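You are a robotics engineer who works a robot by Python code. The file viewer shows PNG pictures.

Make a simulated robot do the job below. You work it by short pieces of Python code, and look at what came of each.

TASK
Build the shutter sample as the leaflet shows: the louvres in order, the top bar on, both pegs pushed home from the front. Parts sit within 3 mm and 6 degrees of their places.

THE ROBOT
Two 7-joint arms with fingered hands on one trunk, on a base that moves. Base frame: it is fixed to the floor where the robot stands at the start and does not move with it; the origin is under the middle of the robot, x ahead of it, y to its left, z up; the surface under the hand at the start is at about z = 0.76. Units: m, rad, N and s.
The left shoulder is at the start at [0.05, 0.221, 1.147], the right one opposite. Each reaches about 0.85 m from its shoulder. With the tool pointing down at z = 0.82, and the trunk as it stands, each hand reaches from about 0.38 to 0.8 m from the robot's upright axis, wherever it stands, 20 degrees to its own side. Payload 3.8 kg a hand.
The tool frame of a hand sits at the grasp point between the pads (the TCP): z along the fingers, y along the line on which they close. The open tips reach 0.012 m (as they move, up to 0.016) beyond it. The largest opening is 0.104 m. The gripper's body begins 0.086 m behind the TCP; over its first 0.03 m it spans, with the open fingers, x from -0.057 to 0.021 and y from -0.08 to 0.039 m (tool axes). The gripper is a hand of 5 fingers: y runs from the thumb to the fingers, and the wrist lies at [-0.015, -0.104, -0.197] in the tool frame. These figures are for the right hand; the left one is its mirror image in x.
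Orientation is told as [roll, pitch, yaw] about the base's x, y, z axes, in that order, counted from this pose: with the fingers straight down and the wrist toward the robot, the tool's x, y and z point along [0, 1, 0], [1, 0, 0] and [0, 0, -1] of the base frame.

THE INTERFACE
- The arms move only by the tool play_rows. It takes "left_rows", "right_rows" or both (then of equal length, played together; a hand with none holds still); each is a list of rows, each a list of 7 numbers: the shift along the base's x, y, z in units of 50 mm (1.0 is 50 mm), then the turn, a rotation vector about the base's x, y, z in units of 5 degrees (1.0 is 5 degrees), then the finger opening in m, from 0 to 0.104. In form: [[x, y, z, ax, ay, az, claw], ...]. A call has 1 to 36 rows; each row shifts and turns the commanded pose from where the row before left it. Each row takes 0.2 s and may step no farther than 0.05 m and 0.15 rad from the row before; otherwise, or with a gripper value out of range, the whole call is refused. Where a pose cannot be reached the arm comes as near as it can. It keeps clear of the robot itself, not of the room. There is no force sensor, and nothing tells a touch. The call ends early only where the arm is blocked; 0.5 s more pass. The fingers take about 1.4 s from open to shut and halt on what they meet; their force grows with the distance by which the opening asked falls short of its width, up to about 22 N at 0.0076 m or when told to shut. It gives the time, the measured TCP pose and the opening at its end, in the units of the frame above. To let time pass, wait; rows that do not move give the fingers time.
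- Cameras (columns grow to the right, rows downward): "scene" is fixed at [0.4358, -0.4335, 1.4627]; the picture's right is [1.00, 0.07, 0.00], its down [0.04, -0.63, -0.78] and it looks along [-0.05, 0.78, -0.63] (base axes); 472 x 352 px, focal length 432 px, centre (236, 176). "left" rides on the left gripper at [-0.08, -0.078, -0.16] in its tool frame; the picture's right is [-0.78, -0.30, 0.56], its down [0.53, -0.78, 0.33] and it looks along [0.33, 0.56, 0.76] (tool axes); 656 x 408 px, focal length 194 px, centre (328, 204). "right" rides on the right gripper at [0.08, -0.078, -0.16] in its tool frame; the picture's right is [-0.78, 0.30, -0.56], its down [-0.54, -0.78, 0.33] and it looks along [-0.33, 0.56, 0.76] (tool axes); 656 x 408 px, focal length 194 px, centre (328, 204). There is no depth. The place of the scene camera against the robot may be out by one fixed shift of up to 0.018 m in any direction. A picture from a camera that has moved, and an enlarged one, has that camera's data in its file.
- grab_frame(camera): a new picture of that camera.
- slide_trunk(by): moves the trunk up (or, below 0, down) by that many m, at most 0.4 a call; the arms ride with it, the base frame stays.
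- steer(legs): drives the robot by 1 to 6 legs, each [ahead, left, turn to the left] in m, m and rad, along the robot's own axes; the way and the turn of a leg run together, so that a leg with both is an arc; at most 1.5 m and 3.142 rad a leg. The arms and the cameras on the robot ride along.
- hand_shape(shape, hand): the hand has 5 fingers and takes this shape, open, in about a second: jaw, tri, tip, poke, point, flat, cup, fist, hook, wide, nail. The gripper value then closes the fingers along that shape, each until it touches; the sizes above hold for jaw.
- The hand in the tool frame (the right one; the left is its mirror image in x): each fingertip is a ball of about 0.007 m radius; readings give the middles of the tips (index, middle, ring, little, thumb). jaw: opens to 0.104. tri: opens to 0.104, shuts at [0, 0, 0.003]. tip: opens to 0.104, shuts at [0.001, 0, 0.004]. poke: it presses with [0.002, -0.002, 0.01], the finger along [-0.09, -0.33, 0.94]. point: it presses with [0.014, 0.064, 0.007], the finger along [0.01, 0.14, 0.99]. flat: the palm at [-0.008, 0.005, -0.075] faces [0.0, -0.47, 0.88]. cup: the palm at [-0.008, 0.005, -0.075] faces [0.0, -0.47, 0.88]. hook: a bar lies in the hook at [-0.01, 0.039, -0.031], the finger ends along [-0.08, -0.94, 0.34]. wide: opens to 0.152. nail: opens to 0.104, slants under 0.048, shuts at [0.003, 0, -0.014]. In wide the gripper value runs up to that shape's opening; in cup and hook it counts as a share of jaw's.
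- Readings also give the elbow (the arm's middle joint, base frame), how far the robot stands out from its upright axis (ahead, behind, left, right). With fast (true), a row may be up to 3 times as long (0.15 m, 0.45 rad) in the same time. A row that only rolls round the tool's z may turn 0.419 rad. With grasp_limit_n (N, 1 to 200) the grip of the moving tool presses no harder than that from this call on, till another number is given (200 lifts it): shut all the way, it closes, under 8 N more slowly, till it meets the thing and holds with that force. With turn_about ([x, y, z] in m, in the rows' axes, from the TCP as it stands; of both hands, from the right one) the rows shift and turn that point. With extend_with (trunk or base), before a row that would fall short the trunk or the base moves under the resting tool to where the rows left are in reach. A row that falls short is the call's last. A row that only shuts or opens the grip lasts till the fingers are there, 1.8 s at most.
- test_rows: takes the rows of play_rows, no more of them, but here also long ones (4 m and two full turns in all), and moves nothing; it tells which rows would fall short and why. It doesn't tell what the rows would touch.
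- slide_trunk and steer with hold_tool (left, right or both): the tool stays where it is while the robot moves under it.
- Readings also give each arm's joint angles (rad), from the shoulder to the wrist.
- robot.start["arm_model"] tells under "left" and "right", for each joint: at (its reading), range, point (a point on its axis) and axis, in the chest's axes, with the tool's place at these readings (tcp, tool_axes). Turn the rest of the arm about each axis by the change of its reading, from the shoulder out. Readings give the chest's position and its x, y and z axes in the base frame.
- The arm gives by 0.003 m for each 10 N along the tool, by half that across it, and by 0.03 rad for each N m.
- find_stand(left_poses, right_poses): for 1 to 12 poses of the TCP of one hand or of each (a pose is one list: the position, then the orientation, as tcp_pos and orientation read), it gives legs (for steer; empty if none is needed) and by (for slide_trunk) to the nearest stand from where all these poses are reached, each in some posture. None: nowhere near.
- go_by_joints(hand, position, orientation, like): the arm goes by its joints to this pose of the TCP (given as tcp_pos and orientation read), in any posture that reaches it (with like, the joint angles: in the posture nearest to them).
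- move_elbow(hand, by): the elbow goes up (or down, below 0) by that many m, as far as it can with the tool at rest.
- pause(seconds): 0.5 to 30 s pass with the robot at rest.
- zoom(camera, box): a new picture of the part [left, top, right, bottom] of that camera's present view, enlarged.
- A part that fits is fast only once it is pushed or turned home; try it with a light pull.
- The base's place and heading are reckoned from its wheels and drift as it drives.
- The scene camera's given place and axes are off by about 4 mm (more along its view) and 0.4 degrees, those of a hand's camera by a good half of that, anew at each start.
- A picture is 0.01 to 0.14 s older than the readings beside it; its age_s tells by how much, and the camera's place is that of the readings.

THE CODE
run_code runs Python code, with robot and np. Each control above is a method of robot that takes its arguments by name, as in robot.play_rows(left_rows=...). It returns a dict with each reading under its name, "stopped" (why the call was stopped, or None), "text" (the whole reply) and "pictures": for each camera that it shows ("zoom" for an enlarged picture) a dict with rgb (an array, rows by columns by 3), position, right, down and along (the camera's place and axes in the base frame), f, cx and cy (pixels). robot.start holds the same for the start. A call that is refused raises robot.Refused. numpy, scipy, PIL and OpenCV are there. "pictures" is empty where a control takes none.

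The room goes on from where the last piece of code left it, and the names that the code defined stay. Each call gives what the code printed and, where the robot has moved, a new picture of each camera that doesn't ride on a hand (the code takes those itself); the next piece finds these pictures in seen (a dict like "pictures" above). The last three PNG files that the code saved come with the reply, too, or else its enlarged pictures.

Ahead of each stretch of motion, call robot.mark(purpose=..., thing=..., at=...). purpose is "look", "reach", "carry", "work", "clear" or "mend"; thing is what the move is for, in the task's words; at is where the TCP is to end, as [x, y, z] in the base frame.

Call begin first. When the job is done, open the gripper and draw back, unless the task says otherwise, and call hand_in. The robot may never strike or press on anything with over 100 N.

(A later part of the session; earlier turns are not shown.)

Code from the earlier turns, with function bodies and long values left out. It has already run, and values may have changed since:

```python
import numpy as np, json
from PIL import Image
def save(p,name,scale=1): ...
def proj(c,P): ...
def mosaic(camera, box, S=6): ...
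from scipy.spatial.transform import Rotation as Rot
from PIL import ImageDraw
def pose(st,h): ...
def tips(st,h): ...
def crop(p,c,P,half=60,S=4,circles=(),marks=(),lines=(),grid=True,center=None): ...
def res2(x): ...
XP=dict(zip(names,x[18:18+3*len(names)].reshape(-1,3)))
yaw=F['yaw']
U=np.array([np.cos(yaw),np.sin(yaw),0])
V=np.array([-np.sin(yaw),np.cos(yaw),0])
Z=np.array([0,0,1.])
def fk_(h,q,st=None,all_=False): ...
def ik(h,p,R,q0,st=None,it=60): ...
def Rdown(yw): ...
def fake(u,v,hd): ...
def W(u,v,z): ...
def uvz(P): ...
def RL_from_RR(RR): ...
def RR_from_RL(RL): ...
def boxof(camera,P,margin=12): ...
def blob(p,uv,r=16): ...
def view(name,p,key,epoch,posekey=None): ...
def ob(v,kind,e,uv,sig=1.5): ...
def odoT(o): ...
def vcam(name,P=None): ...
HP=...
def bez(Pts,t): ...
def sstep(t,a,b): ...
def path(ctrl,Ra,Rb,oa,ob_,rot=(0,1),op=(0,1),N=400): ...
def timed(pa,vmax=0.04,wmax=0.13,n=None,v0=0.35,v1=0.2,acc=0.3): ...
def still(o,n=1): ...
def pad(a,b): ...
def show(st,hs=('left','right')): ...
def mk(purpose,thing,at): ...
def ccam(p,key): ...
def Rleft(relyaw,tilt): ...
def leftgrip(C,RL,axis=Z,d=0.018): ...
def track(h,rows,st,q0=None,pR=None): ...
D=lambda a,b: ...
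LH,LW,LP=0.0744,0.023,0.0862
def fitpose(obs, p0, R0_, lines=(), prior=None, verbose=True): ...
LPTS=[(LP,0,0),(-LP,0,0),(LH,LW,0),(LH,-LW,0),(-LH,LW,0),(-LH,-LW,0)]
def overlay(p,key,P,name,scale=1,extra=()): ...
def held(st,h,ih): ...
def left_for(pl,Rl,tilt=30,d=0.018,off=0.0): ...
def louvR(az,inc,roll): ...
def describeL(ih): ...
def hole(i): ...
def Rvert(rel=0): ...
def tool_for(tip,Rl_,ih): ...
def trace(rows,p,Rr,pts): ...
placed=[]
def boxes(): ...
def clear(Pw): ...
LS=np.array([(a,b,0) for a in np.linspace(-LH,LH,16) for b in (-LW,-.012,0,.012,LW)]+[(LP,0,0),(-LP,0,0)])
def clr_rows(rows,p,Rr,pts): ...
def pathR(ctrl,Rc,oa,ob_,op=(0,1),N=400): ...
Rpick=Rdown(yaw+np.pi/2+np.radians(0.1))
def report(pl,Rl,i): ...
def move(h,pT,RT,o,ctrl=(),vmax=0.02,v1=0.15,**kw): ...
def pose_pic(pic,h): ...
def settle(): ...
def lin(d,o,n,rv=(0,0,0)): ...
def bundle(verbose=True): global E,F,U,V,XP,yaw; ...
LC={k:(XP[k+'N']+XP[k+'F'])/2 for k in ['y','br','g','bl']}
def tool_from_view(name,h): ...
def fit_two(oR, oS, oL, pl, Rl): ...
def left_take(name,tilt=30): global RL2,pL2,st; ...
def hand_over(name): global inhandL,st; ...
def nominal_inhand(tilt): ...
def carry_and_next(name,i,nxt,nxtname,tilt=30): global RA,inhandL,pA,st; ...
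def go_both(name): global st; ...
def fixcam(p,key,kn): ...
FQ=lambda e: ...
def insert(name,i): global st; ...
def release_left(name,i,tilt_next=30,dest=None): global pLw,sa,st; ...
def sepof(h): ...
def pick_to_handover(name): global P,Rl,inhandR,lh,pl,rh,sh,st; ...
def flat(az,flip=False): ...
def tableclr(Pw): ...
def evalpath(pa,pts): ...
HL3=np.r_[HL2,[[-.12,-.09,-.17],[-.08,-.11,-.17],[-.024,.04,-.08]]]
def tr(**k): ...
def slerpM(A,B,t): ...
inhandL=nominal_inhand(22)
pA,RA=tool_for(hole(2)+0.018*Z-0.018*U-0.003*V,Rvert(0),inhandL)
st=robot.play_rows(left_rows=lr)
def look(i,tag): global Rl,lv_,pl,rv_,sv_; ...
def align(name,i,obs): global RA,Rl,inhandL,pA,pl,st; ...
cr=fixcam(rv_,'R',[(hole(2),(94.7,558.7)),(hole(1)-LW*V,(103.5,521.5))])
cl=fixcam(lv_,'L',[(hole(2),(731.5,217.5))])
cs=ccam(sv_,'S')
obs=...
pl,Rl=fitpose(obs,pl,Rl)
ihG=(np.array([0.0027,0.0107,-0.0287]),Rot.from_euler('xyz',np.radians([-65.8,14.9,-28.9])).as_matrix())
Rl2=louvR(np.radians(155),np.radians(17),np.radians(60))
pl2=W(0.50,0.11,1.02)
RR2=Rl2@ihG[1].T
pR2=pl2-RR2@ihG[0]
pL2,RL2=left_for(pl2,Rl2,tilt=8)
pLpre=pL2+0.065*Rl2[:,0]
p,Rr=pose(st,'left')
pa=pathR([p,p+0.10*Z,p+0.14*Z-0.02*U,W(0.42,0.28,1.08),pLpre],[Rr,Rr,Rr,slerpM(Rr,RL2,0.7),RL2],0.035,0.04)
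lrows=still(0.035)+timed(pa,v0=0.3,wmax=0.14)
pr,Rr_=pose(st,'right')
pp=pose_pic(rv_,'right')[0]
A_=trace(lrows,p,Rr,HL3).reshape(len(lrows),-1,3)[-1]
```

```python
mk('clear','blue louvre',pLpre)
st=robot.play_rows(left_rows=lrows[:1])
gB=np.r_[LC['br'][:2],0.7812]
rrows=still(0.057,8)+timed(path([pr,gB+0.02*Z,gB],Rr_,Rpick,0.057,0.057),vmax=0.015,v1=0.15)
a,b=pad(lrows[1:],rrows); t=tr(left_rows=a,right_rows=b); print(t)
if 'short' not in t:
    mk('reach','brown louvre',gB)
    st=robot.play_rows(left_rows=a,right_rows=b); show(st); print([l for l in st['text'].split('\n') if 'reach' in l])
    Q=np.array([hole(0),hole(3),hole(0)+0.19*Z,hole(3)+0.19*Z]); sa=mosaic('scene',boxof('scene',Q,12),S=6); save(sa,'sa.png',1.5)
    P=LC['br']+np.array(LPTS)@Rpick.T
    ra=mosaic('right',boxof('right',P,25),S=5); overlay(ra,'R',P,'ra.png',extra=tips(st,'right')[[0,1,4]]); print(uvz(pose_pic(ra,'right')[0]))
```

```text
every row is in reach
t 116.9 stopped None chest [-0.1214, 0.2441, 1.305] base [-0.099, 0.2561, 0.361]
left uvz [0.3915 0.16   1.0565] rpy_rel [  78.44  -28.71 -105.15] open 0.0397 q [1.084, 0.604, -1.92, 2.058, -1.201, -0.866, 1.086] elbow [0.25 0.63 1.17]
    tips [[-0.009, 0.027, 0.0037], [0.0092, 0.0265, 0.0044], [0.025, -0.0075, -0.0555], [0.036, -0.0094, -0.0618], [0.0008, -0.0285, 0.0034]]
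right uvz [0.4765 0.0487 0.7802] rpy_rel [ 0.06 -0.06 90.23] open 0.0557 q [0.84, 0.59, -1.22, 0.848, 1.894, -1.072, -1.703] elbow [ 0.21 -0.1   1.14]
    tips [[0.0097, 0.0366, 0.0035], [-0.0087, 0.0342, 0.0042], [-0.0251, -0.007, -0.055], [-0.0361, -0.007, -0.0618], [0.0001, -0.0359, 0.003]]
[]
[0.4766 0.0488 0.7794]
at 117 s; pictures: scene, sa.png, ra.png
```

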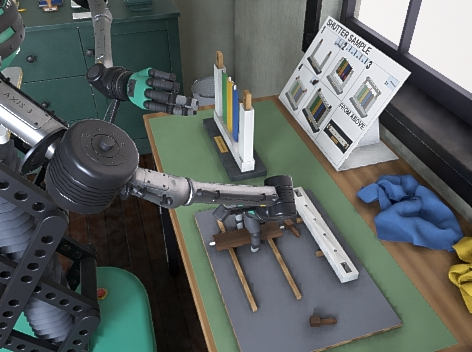

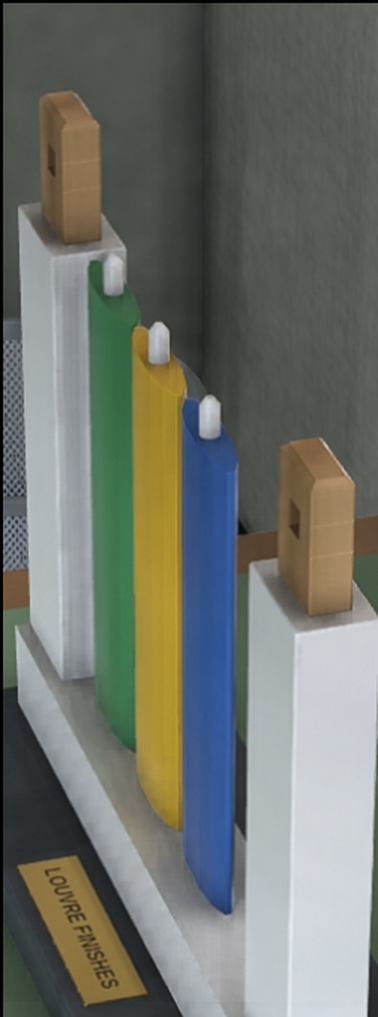

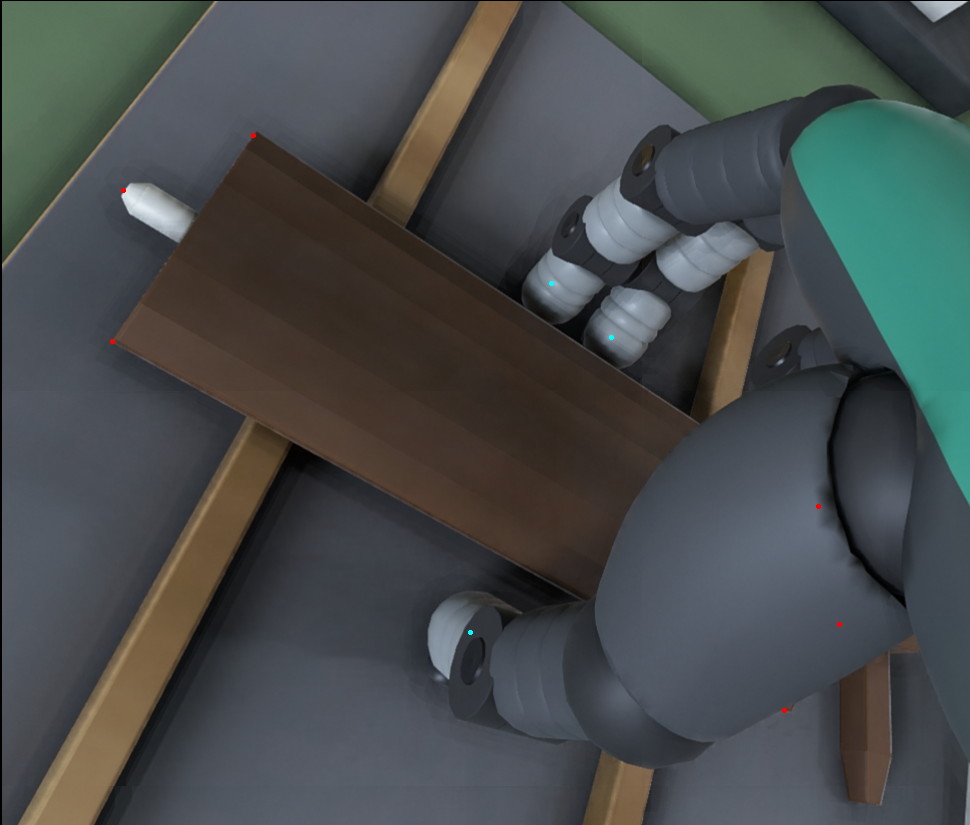

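```python
mk('reach','brown louvre',gB)
st=robot.play_rows(right_rows=still(0.0),grasp_limit_n=12); show(st,['right']); print(sepof('right'))
bx=[LC['br']+a*U+b*V+c*Z for a in(-.1,.1) for b in (-.05,.05) for c in (0,0.06)]
r4=mosaic('right',boxof('right',bx,5),S=3); save(r4,'r4.png')
l4=mosaic('left',boxof('left',bx,5),S=5); save(l4,'l4.png'); s4=mosaic('scene',boxof('scene',bx,5),S=6); save(s4,'s4.png',1.5)
```

```text
t 117.8 stopped None chest [-0.1214, 0.2443, 1.305] base [-0.099, 0.2562, 0.361]
right uvz [0.4774 0.0501 0.7809] rpy_rel [ 0.17 -0.17 90.34] open 0.041 q [0.84, 0.588, -1.22, 0.848, 1.894, -1.072, -1.703] elbow [ 0.21 -0.1   1.14]
    tips [[0.0095, 0.0266, 0.0037], [-0.0087, 0.0261, 0.0042], [-0.0251, -0.007, -0.055], [-0.0361, -0.007, -0.0618], [0.0003, -0.0293, 0.0025]]
0.05565
at 118 s; pictures: scene, r4.png, l4.png, s4.png
```

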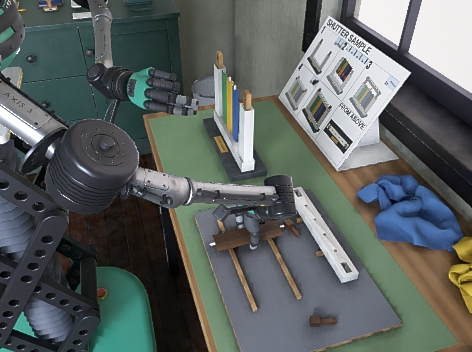

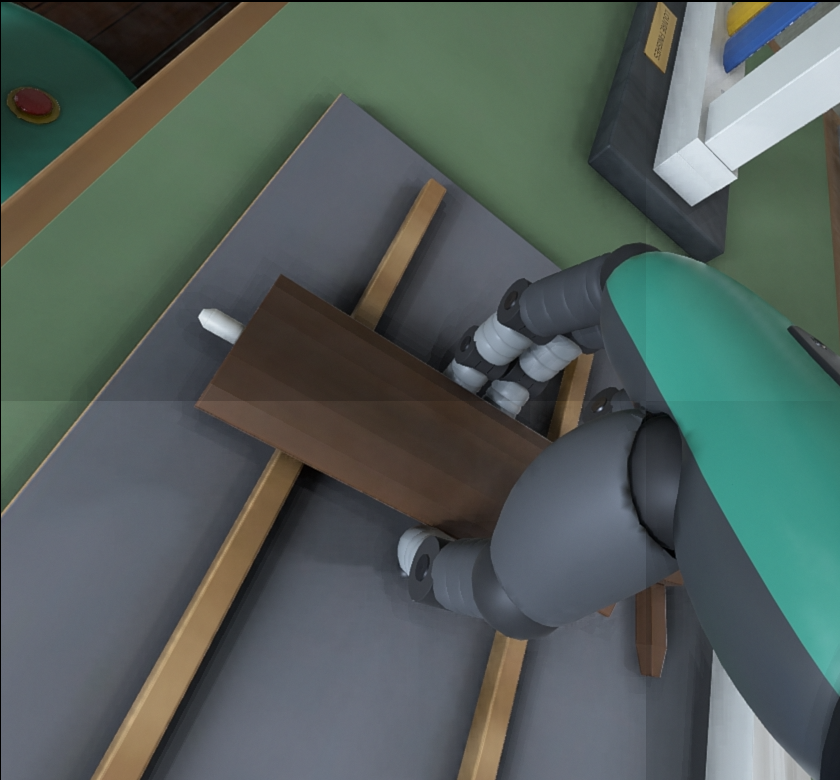

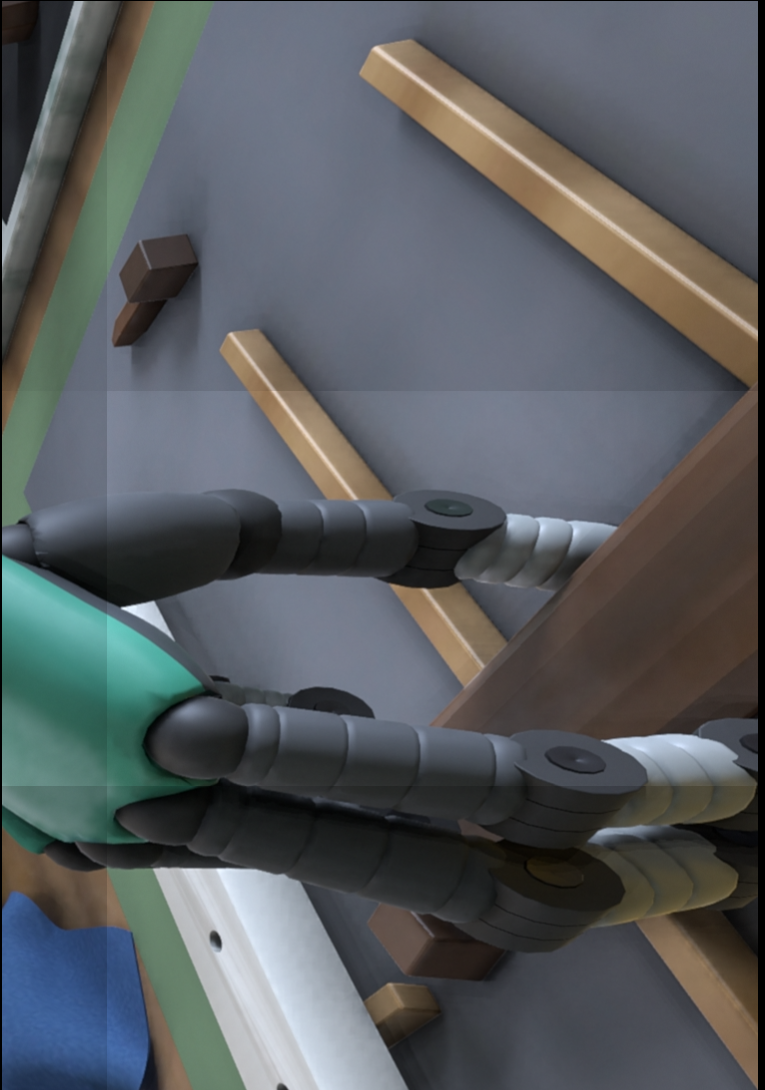

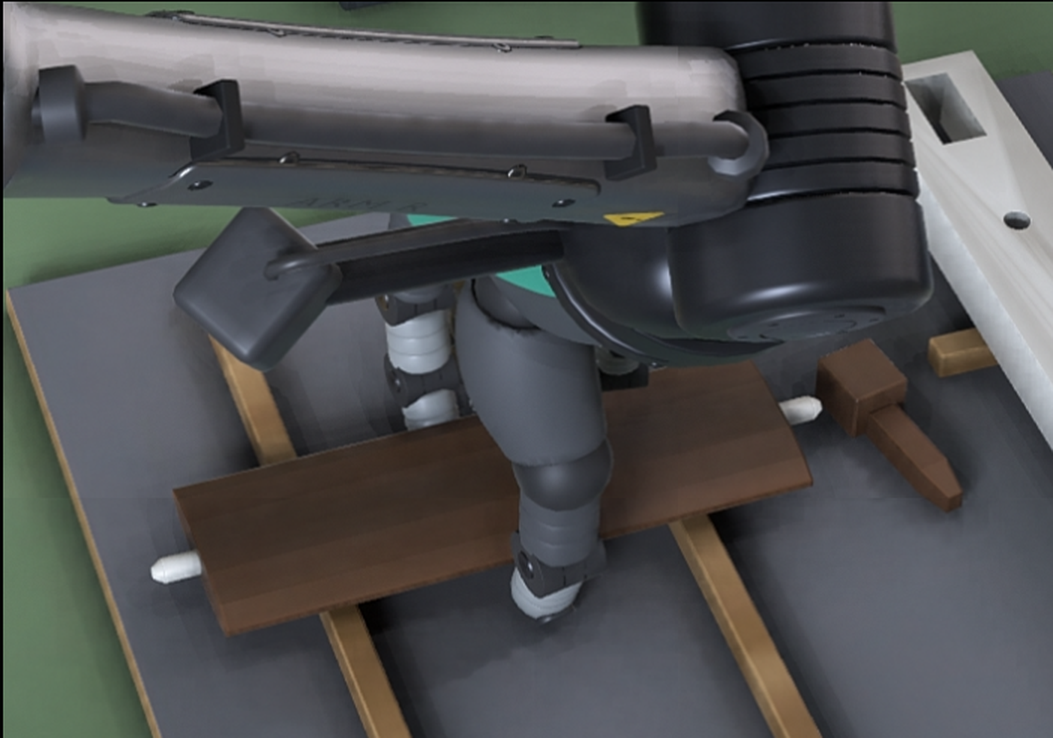

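```python
mk('carry','brown louvre',pR2)
st=robot.play_rows(right_rows=[[0,0,0.08,0,0,0,0.0],[0,0,0.12,0,0,0,0.0]]); print(st['time'],sepof('right'),st['right_opening'])
for _ in range(3):
    st=robot.pause(seconds=0.8); print(st['time'],sepof('right'),st['right_opening'],st['right_fingertips'])
r4=mosaic('right',boxof('right',bx,5),S=3); save(r4,'r4.png')
l4=mosaic('left',boxof('left',bx,5),S=4); save(l4,'l4.png'); s4=mosaic('scene',boxof('scene',bx,5),S=6); save(s4,'s4.png',1.5)
```

```text
118.7 0.052599999999999994 0.035
119.5 0.0257 0.0231 [[0.0076, 0.0196, 0.0028], [-0.0103, 0.0042, 0.0019], [-0.0253, -0.0062, -0.0589], [-0.0355, -0.008, -0.0653], [0.001, -0.0138, -0.0002]]
120.3 0.02055 0.0122 [[0.0079, 0.0134, 0.0024], [-0.0097, 0.0007, 0.0032], [-0.0245, -0.0063, -0.0653], [-0.036, -0.0064, -0.0703], [0.0019, -0.0135, 0.0012]]
121.1 0.0202 0.0085 [[0.0074, 0.0118, 0.0023], [-0.0081, 0.0, 0.0043], [-0.0253, -0.0045, -0.0663], [-0.0367, -0.0051, -0.0705], [0.0037, -0.0143, 0.0021]]
at 121 s; pictures: scene, r4.png, l4.png, s4.png
```

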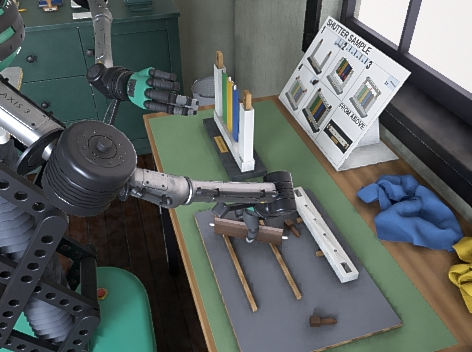

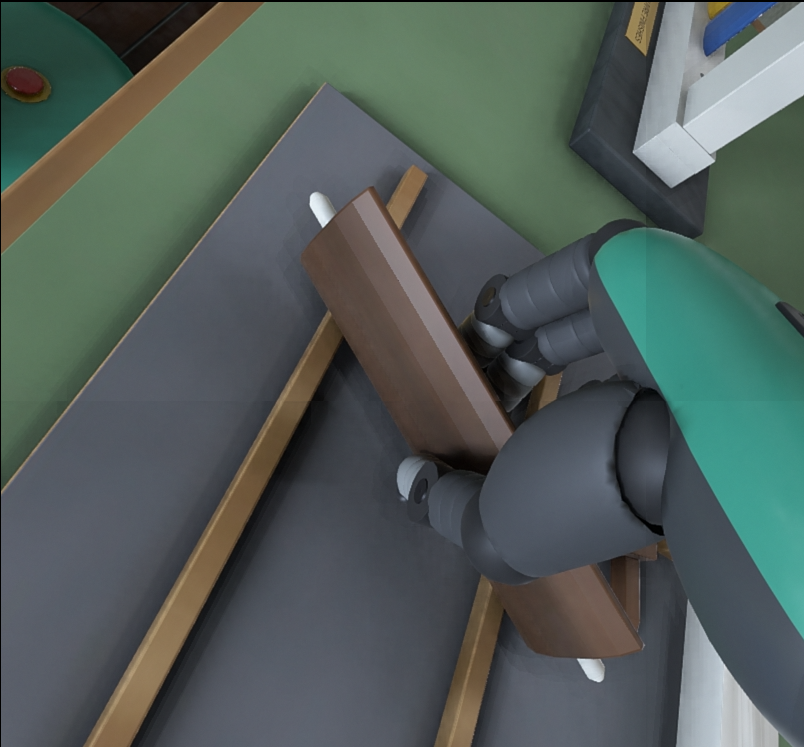

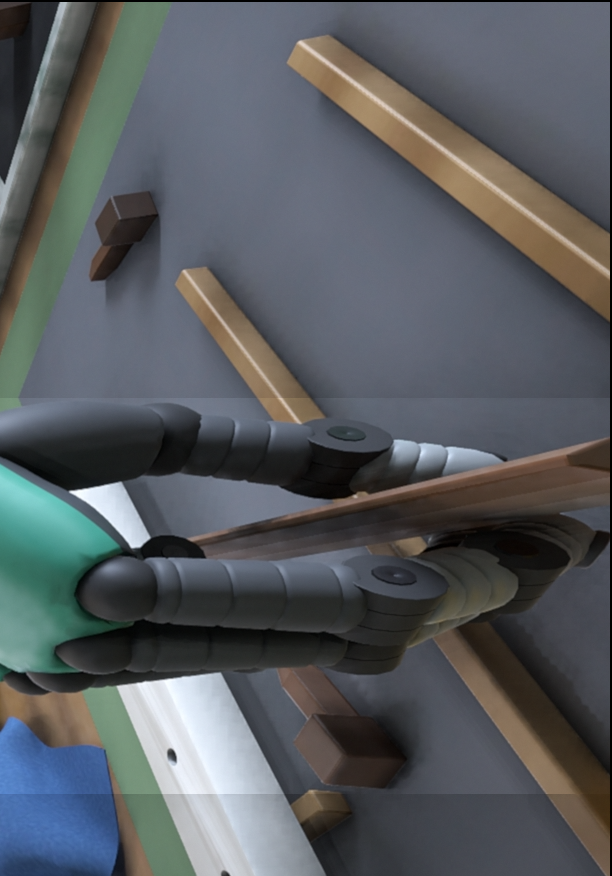

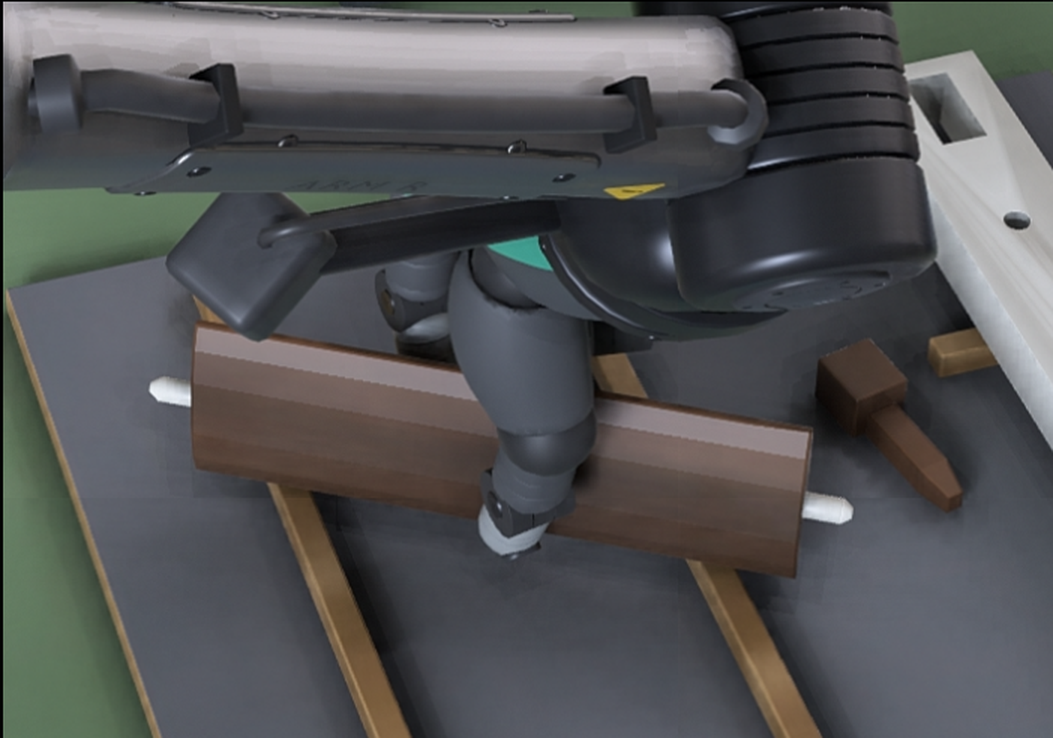

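```python
cr,cl,cs=ccam(r4,'R'),ccam(l4,'L'),ccam(s4,'S'); k=1/1.5
oR=[(cr,(LP,0,0),(316,194),2),(cr,(LH,LW,0),(371,187),2),(cr,(LH,-LW,0),(301,259),2),(cr,(-LH,LW,0),(643,647),2),(cr,(-LP,0,0),(598,679),2)]
oS=[(cs,q,(u*k,v*k),1.5) for q,(u,v) in [((LH,LW,0),(196,322)),((LH,-LW,0),(196,468)),((-LH,LW,0),(813,429)),((-LH,-LW,0),(796,577)),((LP,0,0),(150,388)),((-LP,0,0),(853,511))]]
pl,Rl=fitpose(oR+oS,LC['br']+0.02*Z,Rpick@Rot.from_euler('xyz',[-1.1,0,0.5]).as_matrix())
pR,RR=pose(st,'right'); pp,RP=pose_pic(r4,'right'); pR=(pR+pp)/2
print('in tool',RR.T@(pl-pR),np.degrees(Rot.from_matrix(RR.T@Rl).as_euler('xyz')))
for q in [(LH,-LW,0),(0,-LW,0),(-LH,-LW,0),(LH,LW,0),(0,LW,0),(-LH,LW,0)]: print(q,uvz(pl+Rl@q),RR.T@(pl+Rl@q-pR))
print('tips in louvre frame',(pR+np.array(st['right_fingertips'])@RR.T-pl)@Rl)
a=Rl[:,0]; h=np.cross(a,Z); h/=np.linalg.norm(h); print('az',np.degrees(np.arctan2(a@V,a@U))%360,'inc',np.degrees(np.arcsin(a[2])),'roll',np.degrees(np.arctan2(Rl[:,1]@np.cross(h,a),Rl[:,1]@h)))
```

```text
res [-1.6 -0.1 -0.5 -0.4 -0.2  0.8 -0.6 -0.5  0.6  0.1  0.6 -0.6  1.  -0.5 -0.6 -0.1 -0.  -0.2  0.5 -0.7  0.2  0.7] sd [0.0002 0.0004 0.0004 0.0132 0.0074 0.0049]
in tool [ 0.003  -0.0028 -0.0114] [-84.6346  -0.2396  31.9504]
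(0.0744, -0.023, 0) [0.4084 0.0827 0.776 ] [0.0671 0.0347 0.0118]
(0, -0.023, 0) [0.4718 0.0438 0.7764] [ 0.004  -0.0047  0.0115]
(-0.0744, -0.023, 0) [0.5352 0.0049 0.7769] [-0.0591 -0.044   0.0111]
(0.0744, 0.023, 0) [0.4105 0.0866 0.8218] [ 0.065   0.0385 -0.034 ]
(0, 0.023, 0) [0.4739 0.0477 0.8222] [ 0.0019 -0.0009 -0.0343]
(-0.0744, 0.023, 0) [0.5373 0.0088 0.8227] [-0.0612 -0.0403 -0.0346]
tips in louvre frame [[ 0.0116 -0.0127  0.0113]
 [-0.0078 -0.0149  0.0097]
 [-0.0251  0.0558  0.0083]
 [-0.0351  0.0604  0.0134]
 [-0.0054 -0.0145 -0.0088]]
az 148.4494420539717 inc -0.33053508103691087 roll 84.48875345500358
at 121 s; pictures: none, as the robot has not moved
```

```python
inhandR=(RR.T@(pl-pR),RR.T@Rl); best=[]
Rl2=louvR(np.radians(155),np.radians(10),np.radians(70)); pl2=W(0.505,0.108,1.025)
RR2=Rl2@inhandR[1].T; pR2=pl2-RR2@inhandR[0]; pL2,RL2=left_for(pl2,Rl2,tilt=8); pLpre=pL2+0.065*Rl2[:,0]
print(ik('right',pR2,RR2,st['right_joint angles'],st,it=15)[:3],uvz(pLpre),uvz(pose(st,'left')[0]))
p,Rr=pose(st,'right'); rrows=timed(path([p,p+0.12*Z+0.01*U,pR2-0.03*Z+0.015*U,pR2],Rr,RR2,0,0,rot=(0.15,1)),vmax=0.028,wmax=0.09,v0=0.25,v1=0.15,acc=0.2)
pq,Rq=pose(st,'left'); lrows=timed(path([pq,pLpre],Rq,RL2,0.04,0.04),n=len(rrows)-3)
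lrows,rrows=pad(lrows,rrows); t=tr(left_rows=lrows,right_rows=rrows); print(len(rrows),t)
A_=trace(lrows,pq,Rq,[[0,0,0.011],[0,.03,0.011],[0,-.03,0.011],[-.08,-.078,-.16],[.04,.03,-.04]]).reshape(len(lrows),-1,3); B_=trace(rrows,p,Rr,np.r_[HP[3:6],inhandR[0]+np.array(LPTS)@inhandR[1].T]).reshape(len(lrows),-1,3)
dm=np.linalg.norm(A_[:,:,None]-B_[:,None],axis=-1).min((1,2)); print(dm.round(3))
if 'short' not in t and dm.min()>0.018:
    mk('carry','brown louvre',pR2)
    st=robot.play_rows(left_rows=lrows,right_rows=rrows); show(st); print(sepof('right'),[l for l in st['text'].split('\n') if 'reach' in l])
    pl,Rl=held(st,'right',inhandR); P=pl+np.array(LPTS)@Rl.T
    r6=mosaic('right',boxof('right',P,25),S=4); l6=mosaic('left',boxof('left',P,25),S=6); s6=mosaic('scene',boxof('scene',P,15),S=6)
    overlay(r6,'R',P,'r6.png'); overlay(l6,'L',P,'l6.png'); overlay(s6,'S',P,'s6.png')
```

```text
(array([ 1.2917,  0.478 , -1.2907,  0.9356,  1.8577, -1.6289, -1.2092]), np.float64(3.4504426752808778e-06), np.float64(0.3781915523508934)) [0.3929 0.16   1.0463] [0.3918 0.1601 1.0565]
12 every row is in reach
[0.197 0.187 0.175 0.161 0.143 0.116 0.09  0.068 0.054 0.041 0.032 0.028]
t 123.8 stopped None chest [-0.1202, 0.2455, 1.3055] base [-0.099, 0.2561, 0.361]
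left uvz [0.3924 0.1606 1.0439] rpy_rel [  87.26  -19.82 -111.11] open 0.0397 q [1.112, 0.59, -1.988, 1.99, -1.344, -0.859, 1.035] elbow [0.25 0.63 1.18]
    tips [[-0.009, 0.027, 0.0037], [0.0092, 0.0265, 0.0044], [0.025, -0.0075, -0.0555], [0.036, -0.0094, -0.0618], [0.0008, -0.0285, 0.0034]]
right uvz [0.5048 0.1077 1.0134] rpy_rel [16.56  6.93 99.05] open 0.0101 q [1.293, 0.473, -1.286, 0.927, 1.852, -1.632, -1.211] elbow [ 0.28 -0.06  1.24]
    tips [[0.0092, 0.0115, 0.0023], [-0.0108, 0.0003, 0.0027], [-0.0253, -0.0045, -0.0663], [-0.0367, -0.0051, -0.0705], [0.0, -0.0139, 0.002]]
0.019799999999999998 []
at 124 s; pictures: scene, r6.png, l6.png, s6.png
```

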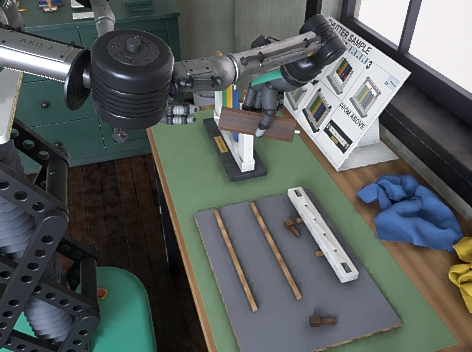

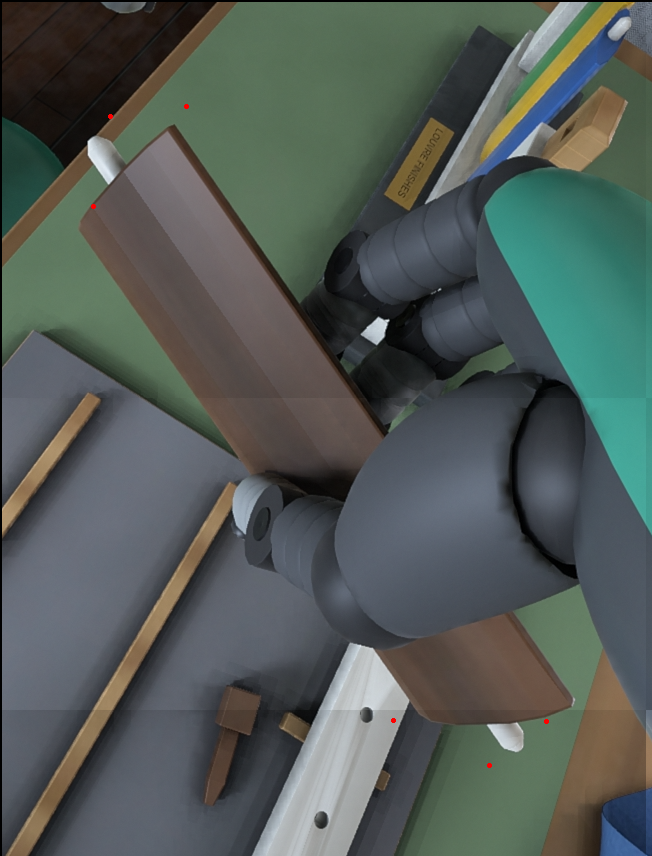

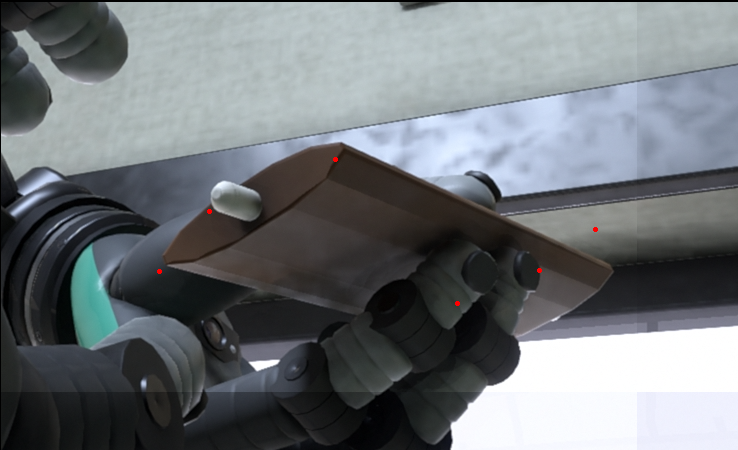

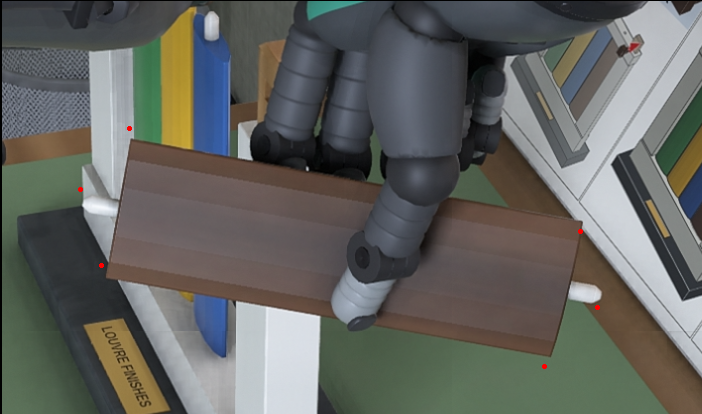

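```python
cr,cl,cs=ccam(r6,'R'),ccam(l6,'L'),ccam(s6,'S')
oR=[(cr,(LP,0,0),(93,138),2),(cr,(LH,LW,0),(172,125),2),(cr,(LH,-LW,0),(79,227),2),(cr,(-LH,LW,0),(573,705),2),(cr,(-LP,0,0),(517,749),2)]
oL=[(cl,(LP,0,0),(215,193),2),(cl,(LH,LW,0),(165,260),2),(cl,(LH,-LW,0),(341,145),2),(cl,(-LH,-LW,0),(611,270),2)]
oS=[(cs,q,uv,1.5) for q,uv in [((LH,LW,0),(131,140)),((LH,-LW,0),(107,277)),((-LH,LW,0),(582,222)),((-LH,-LW,0),(551,355)),((LP,0,0),(83,204)),((-LP,0,0),(601,295))]]
pl,Rl,dL=fit_two(oR,oS,oL,pl,Rl); print(uvz(pl),uvz(Rl.T))
pL2,RL2=left_for(pl+dL,Rl,tilt=8,d=0.019)
pp,RP=pose_pic(l6,'left')
lrows=timed(path([pp,pL2+0.04*Rl[:,0],pL2],RP,RL2,0.04,0.036,rot=(0,0.6)),vmax=0.02,v1=0.15); t=tr(left_rows=lrows); print(t)
if 'short' not in t:
    mk('reach','brown louvre (left hand takes it by the faces)',pL2)
    st=robot.play_rows(left_rows=lrows); show(st,['left']); print(uvz(pL2),[l for l in st['text'].split('\n') if 'reach' in l])
    P=pl+np.array(LPTS)@Rl.T; T_=tips(st,'left')[[0,1,4]]
    a=mosaic('right',boxof('right',np.r_[P,T_],25),S=3); b=mosaic('left',boxof('left',np.r_[P,T_],25),S=4); c=mosaic('scene',boxof('scene',np.r_[P,T_],12),S=6)
    overlay(a,'R',P,'a.png',extra=T_); overlay(b,'L',P+dL,'b.png',extra=T_); overlay(c,'S',P,'c.png',extra=T_)
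```

```text
res [-0.8  0.2 -0.8  0.2  0.7  0.5  0.1 -0.8  0.9 -0.3  0.3 -0.5  0.   0.3  0.1 -0.3 -0.4  1.   0.1 -1.1  0.   0.6  0.3  0.2 -0.7 -0.1  0.7  0.5 -0.5 -1.1] left shift [0.0004 0.0022 0.0001] right shift [ 0.0007 -0.0013  0.0008]
[0.5076 0.1074 1.0241] [[-0.9251  0.3369  0.1751]
 [ 0.2706  0.2615  0.9265]
 [ 0.2663  0.9045 -0.3331]]
every row is in reach
t 125.6 stopped None chest [-0.1199, 0.2456, 1.3046] base [-0.099, 0.2561, 0.361]
left uvz [0.4539 0.1283 1.0359] rpy_rel [  87.15  -18.91 -106.64] open 0.0369 q [1.108, 0.429, -1.908, 1.766, -1.237, -0.833, 1.033] elbow [0.27 0.58 1.16]
    tips [[-0.0079, 0.0246, 0.0042], [0.0086, 0.0244, 0.0039], [0.0254, -0.0068, -0.055], [0.037, -0.0079, -0.062], [0.0006, -0.0266, 0.0036]]
[0.453  0.1295 1.0341] []
at 126 s; pictures: scene, a.png, b.png, c.png
```

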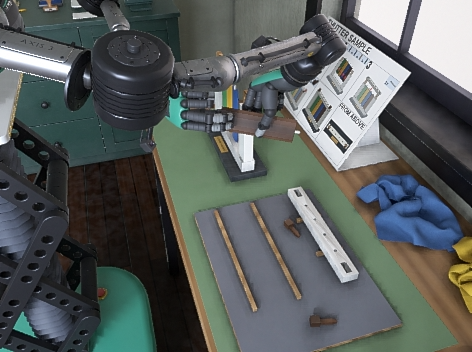

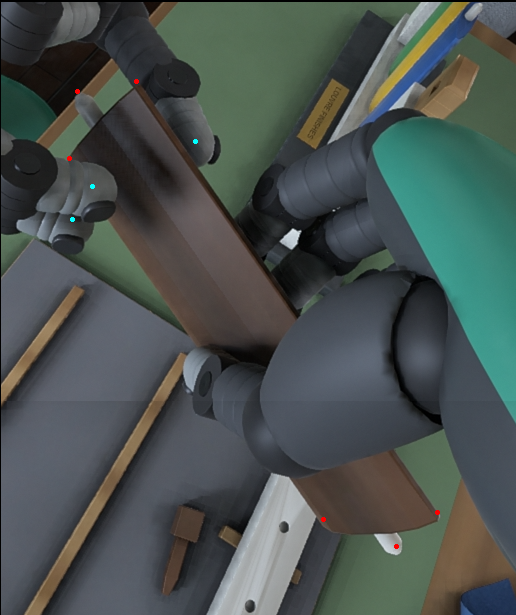

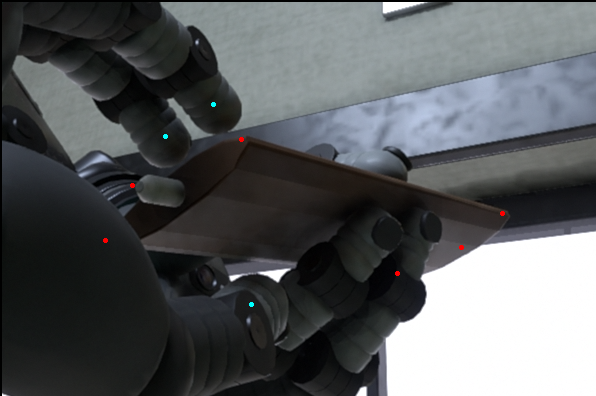

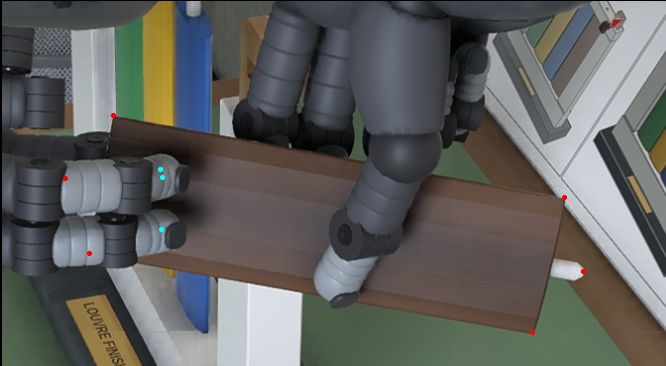

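```python
ok=hand_over('brown louvre')
BC=(XP['h1']+XP['h2']+XP['h3']+XP['h4'])/4; d_=XP['h1']-XP['h4']; byaw=np.arctan2(d_[1],d_[0])-np.pi/2
print('bar top centre',uvz(BC),np.degrees(byaw-yaw))
gT=BC-0.009*Z+0.0036*Z+0.001*U; RT=Rdown(byaw)
pr,Rr_=pose(st,'right'); w_=Rl[:,1]
rr_=timed(pathR([pr,pr+0.09*w_,pr+0.09*w_+0.05*U-0.08*V,gT+0.20*Z,gT+0.08*Z,gT],[Rr_,Rr_,Rr_,RT,RT,RT],0.06,0.056),v0=0.4,v1=0.1)
inhandL=nominal_inhand(8); pL,RL=pose(st,'left')
pA,RA=tool_for(hole(3)+0.018*Z-0.024*U+0.001*V,Rvert(0),inhandL)
Rm=Rleft(-70,15); LPt=inhandL[0]+LS@inhandL[1].T
pa=pathR([pL,pL-0.03*U+0.03*V,W(0.40,0.22,1.02),W(0.42,0.32,0.99),pA-0.07*U,pA],[RL,Rm,Rm,Rleft(-20,10),RA,RA],0,0)
lr=still(0,3)+timed(pa,wmax=0.135,v0=0.25,v1=0.15)
lr,rr_=pad(lr,rr_); print(len(lr)); print(clr_rows(lr,pL,RL,LPt)); print(clr_rows(lr,pL,RL,[[-.009,.02,.011],[-.018,.02,.0],[-.018,.05,-.04],[.04,.02,-.03],[-.12,-.09,-.17],[-.024,.005,-.075]]))
A_=trace(lr,pL,RL,LPt[::3]).reshape(len(lr),-1,3); B_=trace(rr_,pr,Rr_,[[0,-.038,.003],[.009,.037,.004],[-.009,.037,.004],[-.03,.02,-.035]]).reshape(len(lr),-1,3)
print((np.linalg.norm(A_[:,:,None]-B_[:,None],axis=-1).min((1,2))*1000).round()); print(clr_rows(rr_,pr,Rr_,HP).min())
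print(tr(left_rows=lr,right_rows=rr_)); q_=track('right',rr_,st)[-1]; print(q_.round(2),track('left',lr,st)[-1].round(2))
o=fk_('right',q_,st,True); cs0=ccam(robot.start['pictures']['scene'],'S'); print(proj(cs0,o[2][[3,4,5]]).round(),proj(cs0,hole(3)-0.024*U))
```

```text
left 0.0064 [[-0.0077, 0.0094, 0.0042], [0.0078, 0.0088, 0.0045], [0.0242, -0.0068, -0.0575], [0.0358, -0.0079, -0.0642], [-0.0012, -0.0111, 0.0032]]
tip separation 0.020200000000000003
bar top centre [0.6288 0.0152 0.7939] 0.042032903420738336
24
[168 168 168 166 162 155 148 138 126 114 101  88  80  77  76  79  85  87  87  77  64  45  24  13]
[195 195 195 194 193 190 188 184 180 176 169 157 142 125 110  99  91  84  75  55  34  12  12  15]
[ 30.  27.  27.  22.  26.  38.  59.  85. 112. 142. 174. 198. 223. 248. 271. 291. 305. 315. 320. 322. 323. 318. 313. 311.]
95
every row is in reach
[ 1.01  0.43 -1.51  0.69  0.97 -0.45  0.57] [ 1.28  0.55 -1.59  1.71  0.62 -1.34  1.28]
[[118. 132.]
 [188. 156.]
 [285. 171.]] [231.7778 149.161 ]
at 127 s; pictures: scene
```

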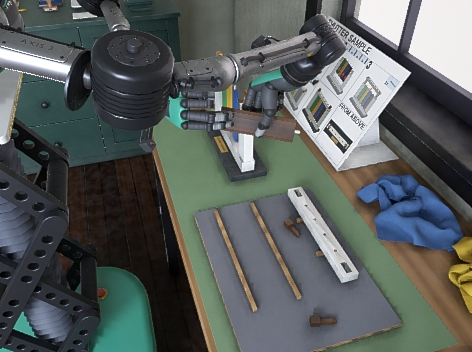

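```python
gW=gT+0.18*Z
rr_=timed(pathR([pr,pr+0.09*w_,pr+0.09*w_+0.04*U-0.06*V,gW+0.05*Z,gW],[Rr_,Rr_,Rr_,RT,RT],0.06,0.056),v0=0.4,v1=0.2)
lr=still(0,3)+timed(pa,wmax=0.135,v0=0.25,v1=0.15); lr,rr_=pad(lr,rr_)
A_=trace(lr,pL,RL,LPt[::3]).reshape(len(lr),-1,3); B_=trace(rr_,pr,Rr_,[[0,-.038,.003],[.009,.037,.004],[-.009,.037,.004],[-.03,.02,-.035]]).reshape(len(lr),-1,3)
dm=np.linalg.norm(A_[:,:,None]-B_[:,None],axis=-1).min((1,2)); print((dm*1000).round())
t=tr(left_rows=lr,right_rows=rr_); print(t)
if ok and 'short' not in t and dm.min()>0.016:
    mk('clear','brown louvre (right hand lets go)',gW)
    st=robot.play_rows(right_rows=still(0.06))
    mk('carry','brown louvre',pA)
    st=robot.play_rows(left_rows=lr,right_rows=rr_); show(st); print([l for l in st['text'].split('\n') if 'reach' in l])
    pl,Rl=held(st,'left',inhandL); P=pl+np.array(LPTS)@Rl.T; HH=np.array([hole(j) for j in range(4)]); Q=np.r_[P,HH[2:]]
    lv_=mosaic('left',boxof('left',Q,20),S=6); sv_=mosaic('scene',boxof('scene',Q,14),S=6)
    overlay(lv_,'L',P,'a.png',1.4,extra=HH); overlay(sv_,'S',P,'b.png',2,extra=HH)
```

```text
[ 31.  29.  31.  34.  40.  54.  74.  97. 124. 153. 185. 209. 232. 255. 275. 288. 298. 305. 311. 314. 316. 313. 309. 306.]
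every row is in reach
t 134.4 stopped None chest [-0.1218, 0.2456, 1.305] base [-0.099, 0.2561, 0.361]
left uvz [0.5255 0.338  0.9706] rpy_rel [8.25 0.   0.1 ] open 0.0054 q [1.281, 0.555, -1.592, 1.714, 0.616, -1.351, 1.279] elbow [0.28 0.62 1.22]
    tips [[-0.0084, 0.0089, 0.0042], [0.0093, 0.0088, 0.0026], [0.0255, -0.0052, -0.0654], [0.0369, -0.0055, -0.0709], [-0.0012, -0.0111, 0.0032]]
right uvz [0.6291 0.0161 0.9689] rpy_rel [ 0.23 -0.06  0.27] open 0.0569 q [1.269, 0.757, -1.478, 1.288, 0.977, -0.843, 0.702] elbow [ 0.23 -0.14  1.23]
    tips [[0.0093, 0.0351, 0.0042], [-0.0091, 0.0363, 0.0044], [-0.0245, -0.0071, -0.0548], [-0.0359, -0.0093, -0.0621], [-0.0001, -0.0368, 0.0032]]
[]
at 134 s; pictures: scene, a.png, b.png
```

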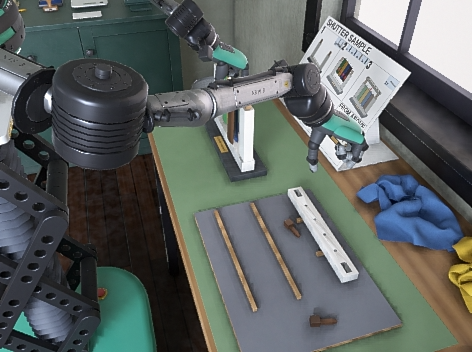

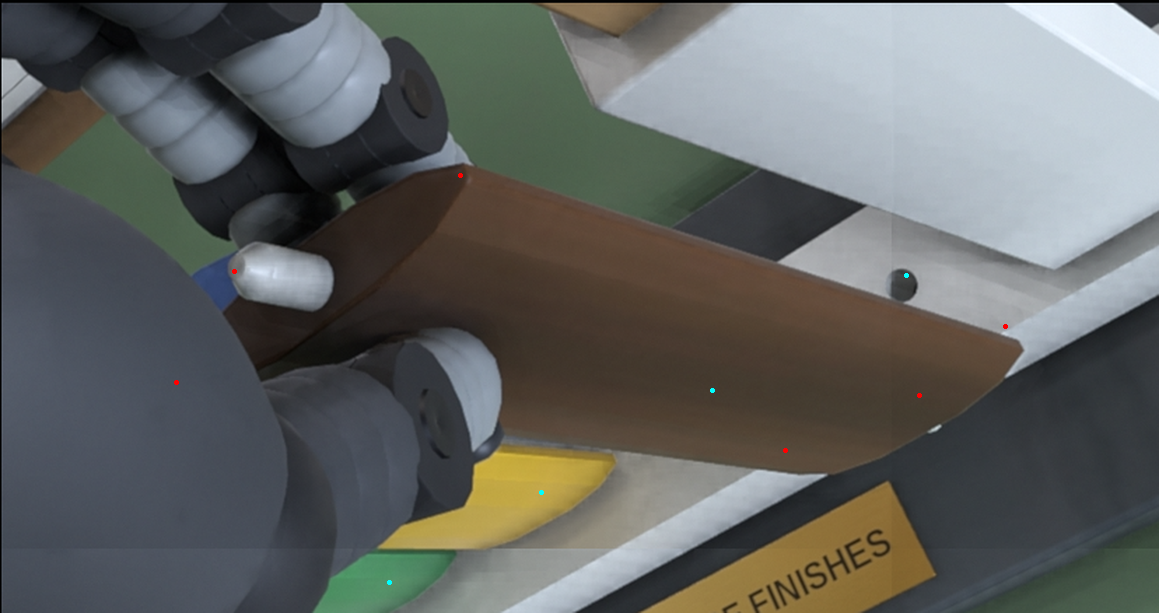

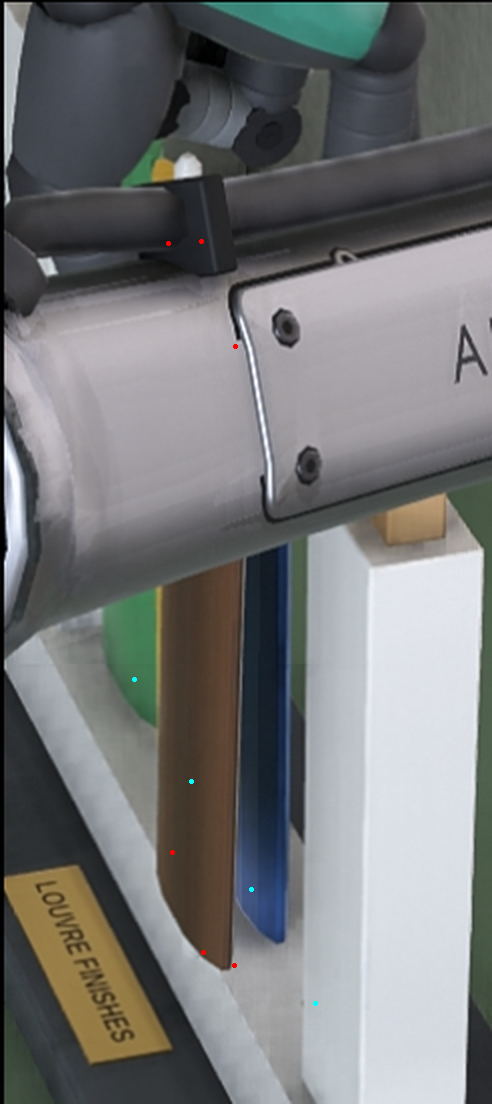

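```python
k=1/1.4; A=lambda u,v:(u*k,v*k)
cl=fixcam(lv_,'L',[(hole(3),A(902.5,284.5)),(FQ('-b,-s+a,zr'),A(1055,268)),(FQ('-b,-s+a,zp'),A(601,109))]); cs=ccam(sv_,'S')
obs=[(cl,(LP,0,0),A(237,270),3),(cl,(LH,-LW,0),A(470,170),3),(cl,(-LH,-LW,0),A(1021,346),1.5),(cs,(-LH,-LW,0),(113,484.5),1)]
ln=[(cs,(LH,-LW,0),(-LH,-LW,0),(118,281),1),(cl,(LH,LW,0.001),(-LH,LW,0.001),A(505,438),3),(cl,(LH,LW,0.001),(-LH,LW,0.001),A(800,472),2)]
pl,Rl=fitpose(obs,pl,Rl,ln,prior=[.006]*3+[.06]*3); report(pl,Rl,3)
pL,RL=pose(st,'left'); inhandL=(RL.T@(pl-pL),RL.T@Rl); describeL(inhandL)
P=pl+np.array(LPTS+[(-LP+0.003,0,0.003),(-LH,0,0.005),(LH,0,0.005),(LH,0,-0.005)])@Rl.T
im=Image.fromarray(lv_['rgb']).resize((int(lv_['rgb'].shape[1]*1.6),int(lv_['rgb'].shape[0]*1.6)),Image.LANCZOS); d=ImageDraw.Draw(im)
for Q in P: q=proj(cl,Q)*1.6; d.ellipse([q[0]-2,q[1]-2,q[0]+2,q[1]+2],fill=(255,0,0))
im.save('a.png')
```

```text
cam L [-0.     -0.0025 -0.0012 -0.0008  0.0012  0.0007] [ 0.3  0.5  0.1  0.4 -0.3 -0.7]
res [ 0.6 -0.3 -0.5  1.   0.1 -0.6 -0.4 -0.3  0.4  0.8 -0.7] sd [0.0002 0.0005 0.0007 0.0038 0.0026 0.0104]
tip-hole mm [-28.6   0.3  18.6] top-hole [-24.5  -0.6 190.9] turn deg [0.3  1.34 0.23]
centre in untilted tool [ 0.0193 -0.0033  0.0544] axes [[-0.3753  0.0235 -0.9266]
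 [ 0.9268 -0.0023 -0.3755]
 [-0.0109 -0.9997 -0.0209]]
at 134 s; pictures: a.png
```

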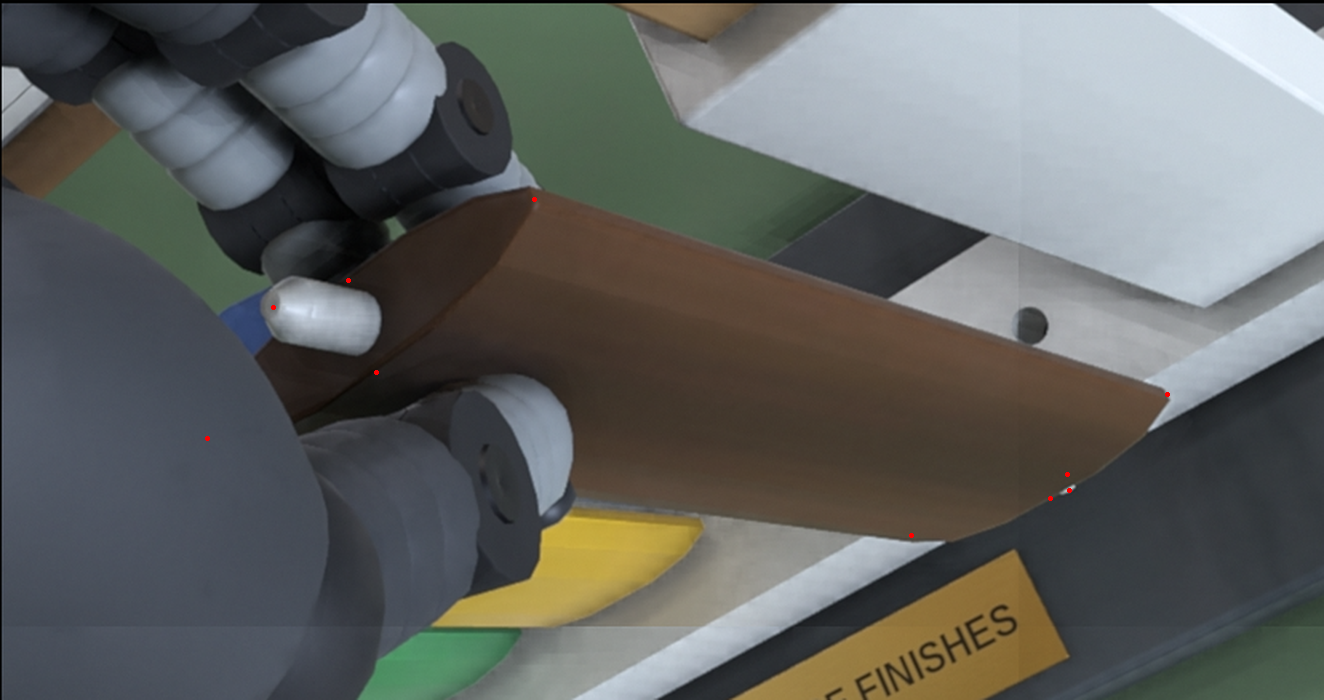

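```python
Bc=np.stack([cl['r'],cl['d'],cl['a']],1); incam=(Bc.T@(pl-cl['o']),Bc.T@Rl)
pA,RA=tool_for(hole(3)+0.003*Z-0.0005*V,Rvert(0),inhandL)
lr=move('left',pA,RA,0.0,[pA+0.014*Z-0.0008*V-0.006*U],vmax=0.01,rot=(0,0.5)); c_=clr_rows(lr,pL,RL,inhandL[0]+LS@inhandL[1].T); t=tr(left_rows=lr+lin(-0.016*Z,0,2)); print(c_,t)
if c_.min()>=2 and 'short' not in t:
    mk('carry','brown louvre',pA-0.015*Z); st=robot.play_rows(left_rows=lr+still(0)); show(st,['left'])
    pl,Rl=held(st,'left',inhandL); P=pl+np.array(LPTS)@Rl.T; Q=np.r_[P,HH[2:],[FQ('-b,-s+a,zp'),FQ('-b,-s-a,zr')]]
    lv_=mosaic('left',boxof('left',Q,14),S=6); sv_=mosaic('scene',boxof('scene',Q,14),S=6)
    c=ccam(lv_,'L'); Bc=np.stack([c['r'],c['d'],c['a']],1); P2=c['o']+Bc@incam[0]+np.array(LPTS)@(Bc@incam[1]).T
    print(lv_['rgb'].shape); overlay(lv_,'L',P2,'a.png',1,extra=HH); overlay(sv_,'S',P,'b.png',2,extra=HH)
    crop(lv_,c,hole(3)-0.012*V-0.005*U,half=130,S=4,marks=list(P2)+[hole(3)]).save('c.png')
```

```text
[10  5  3  3  3  3] every row is in reach
t 136.4 stopped None chest [-0.1217, 0.2457, 1.3051] base [-0.099, 0.2561, 0.361]
left uvz [0.5496 0.3363 0.956 ] rpy_rel [ 7.91 -1.38  0.04] open 0.0053 q [1.274, 0.513, -1.609, 1.6, 0.593, -1.269, 1.269] elbow [0.28 0.6  1.22]
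    tips [[-0.0084, 0.0089, 0.0042], [0.0085, 0.0093, 0.003], [0.0249, -0.0052, -0.0661], [0.0369, -0.0055, -0.0709], [-0.001, -0.0109, 0.0018]]
(432, 978, 3)
at 136 s; pictures: scene, a.png, b.png, c.png
```

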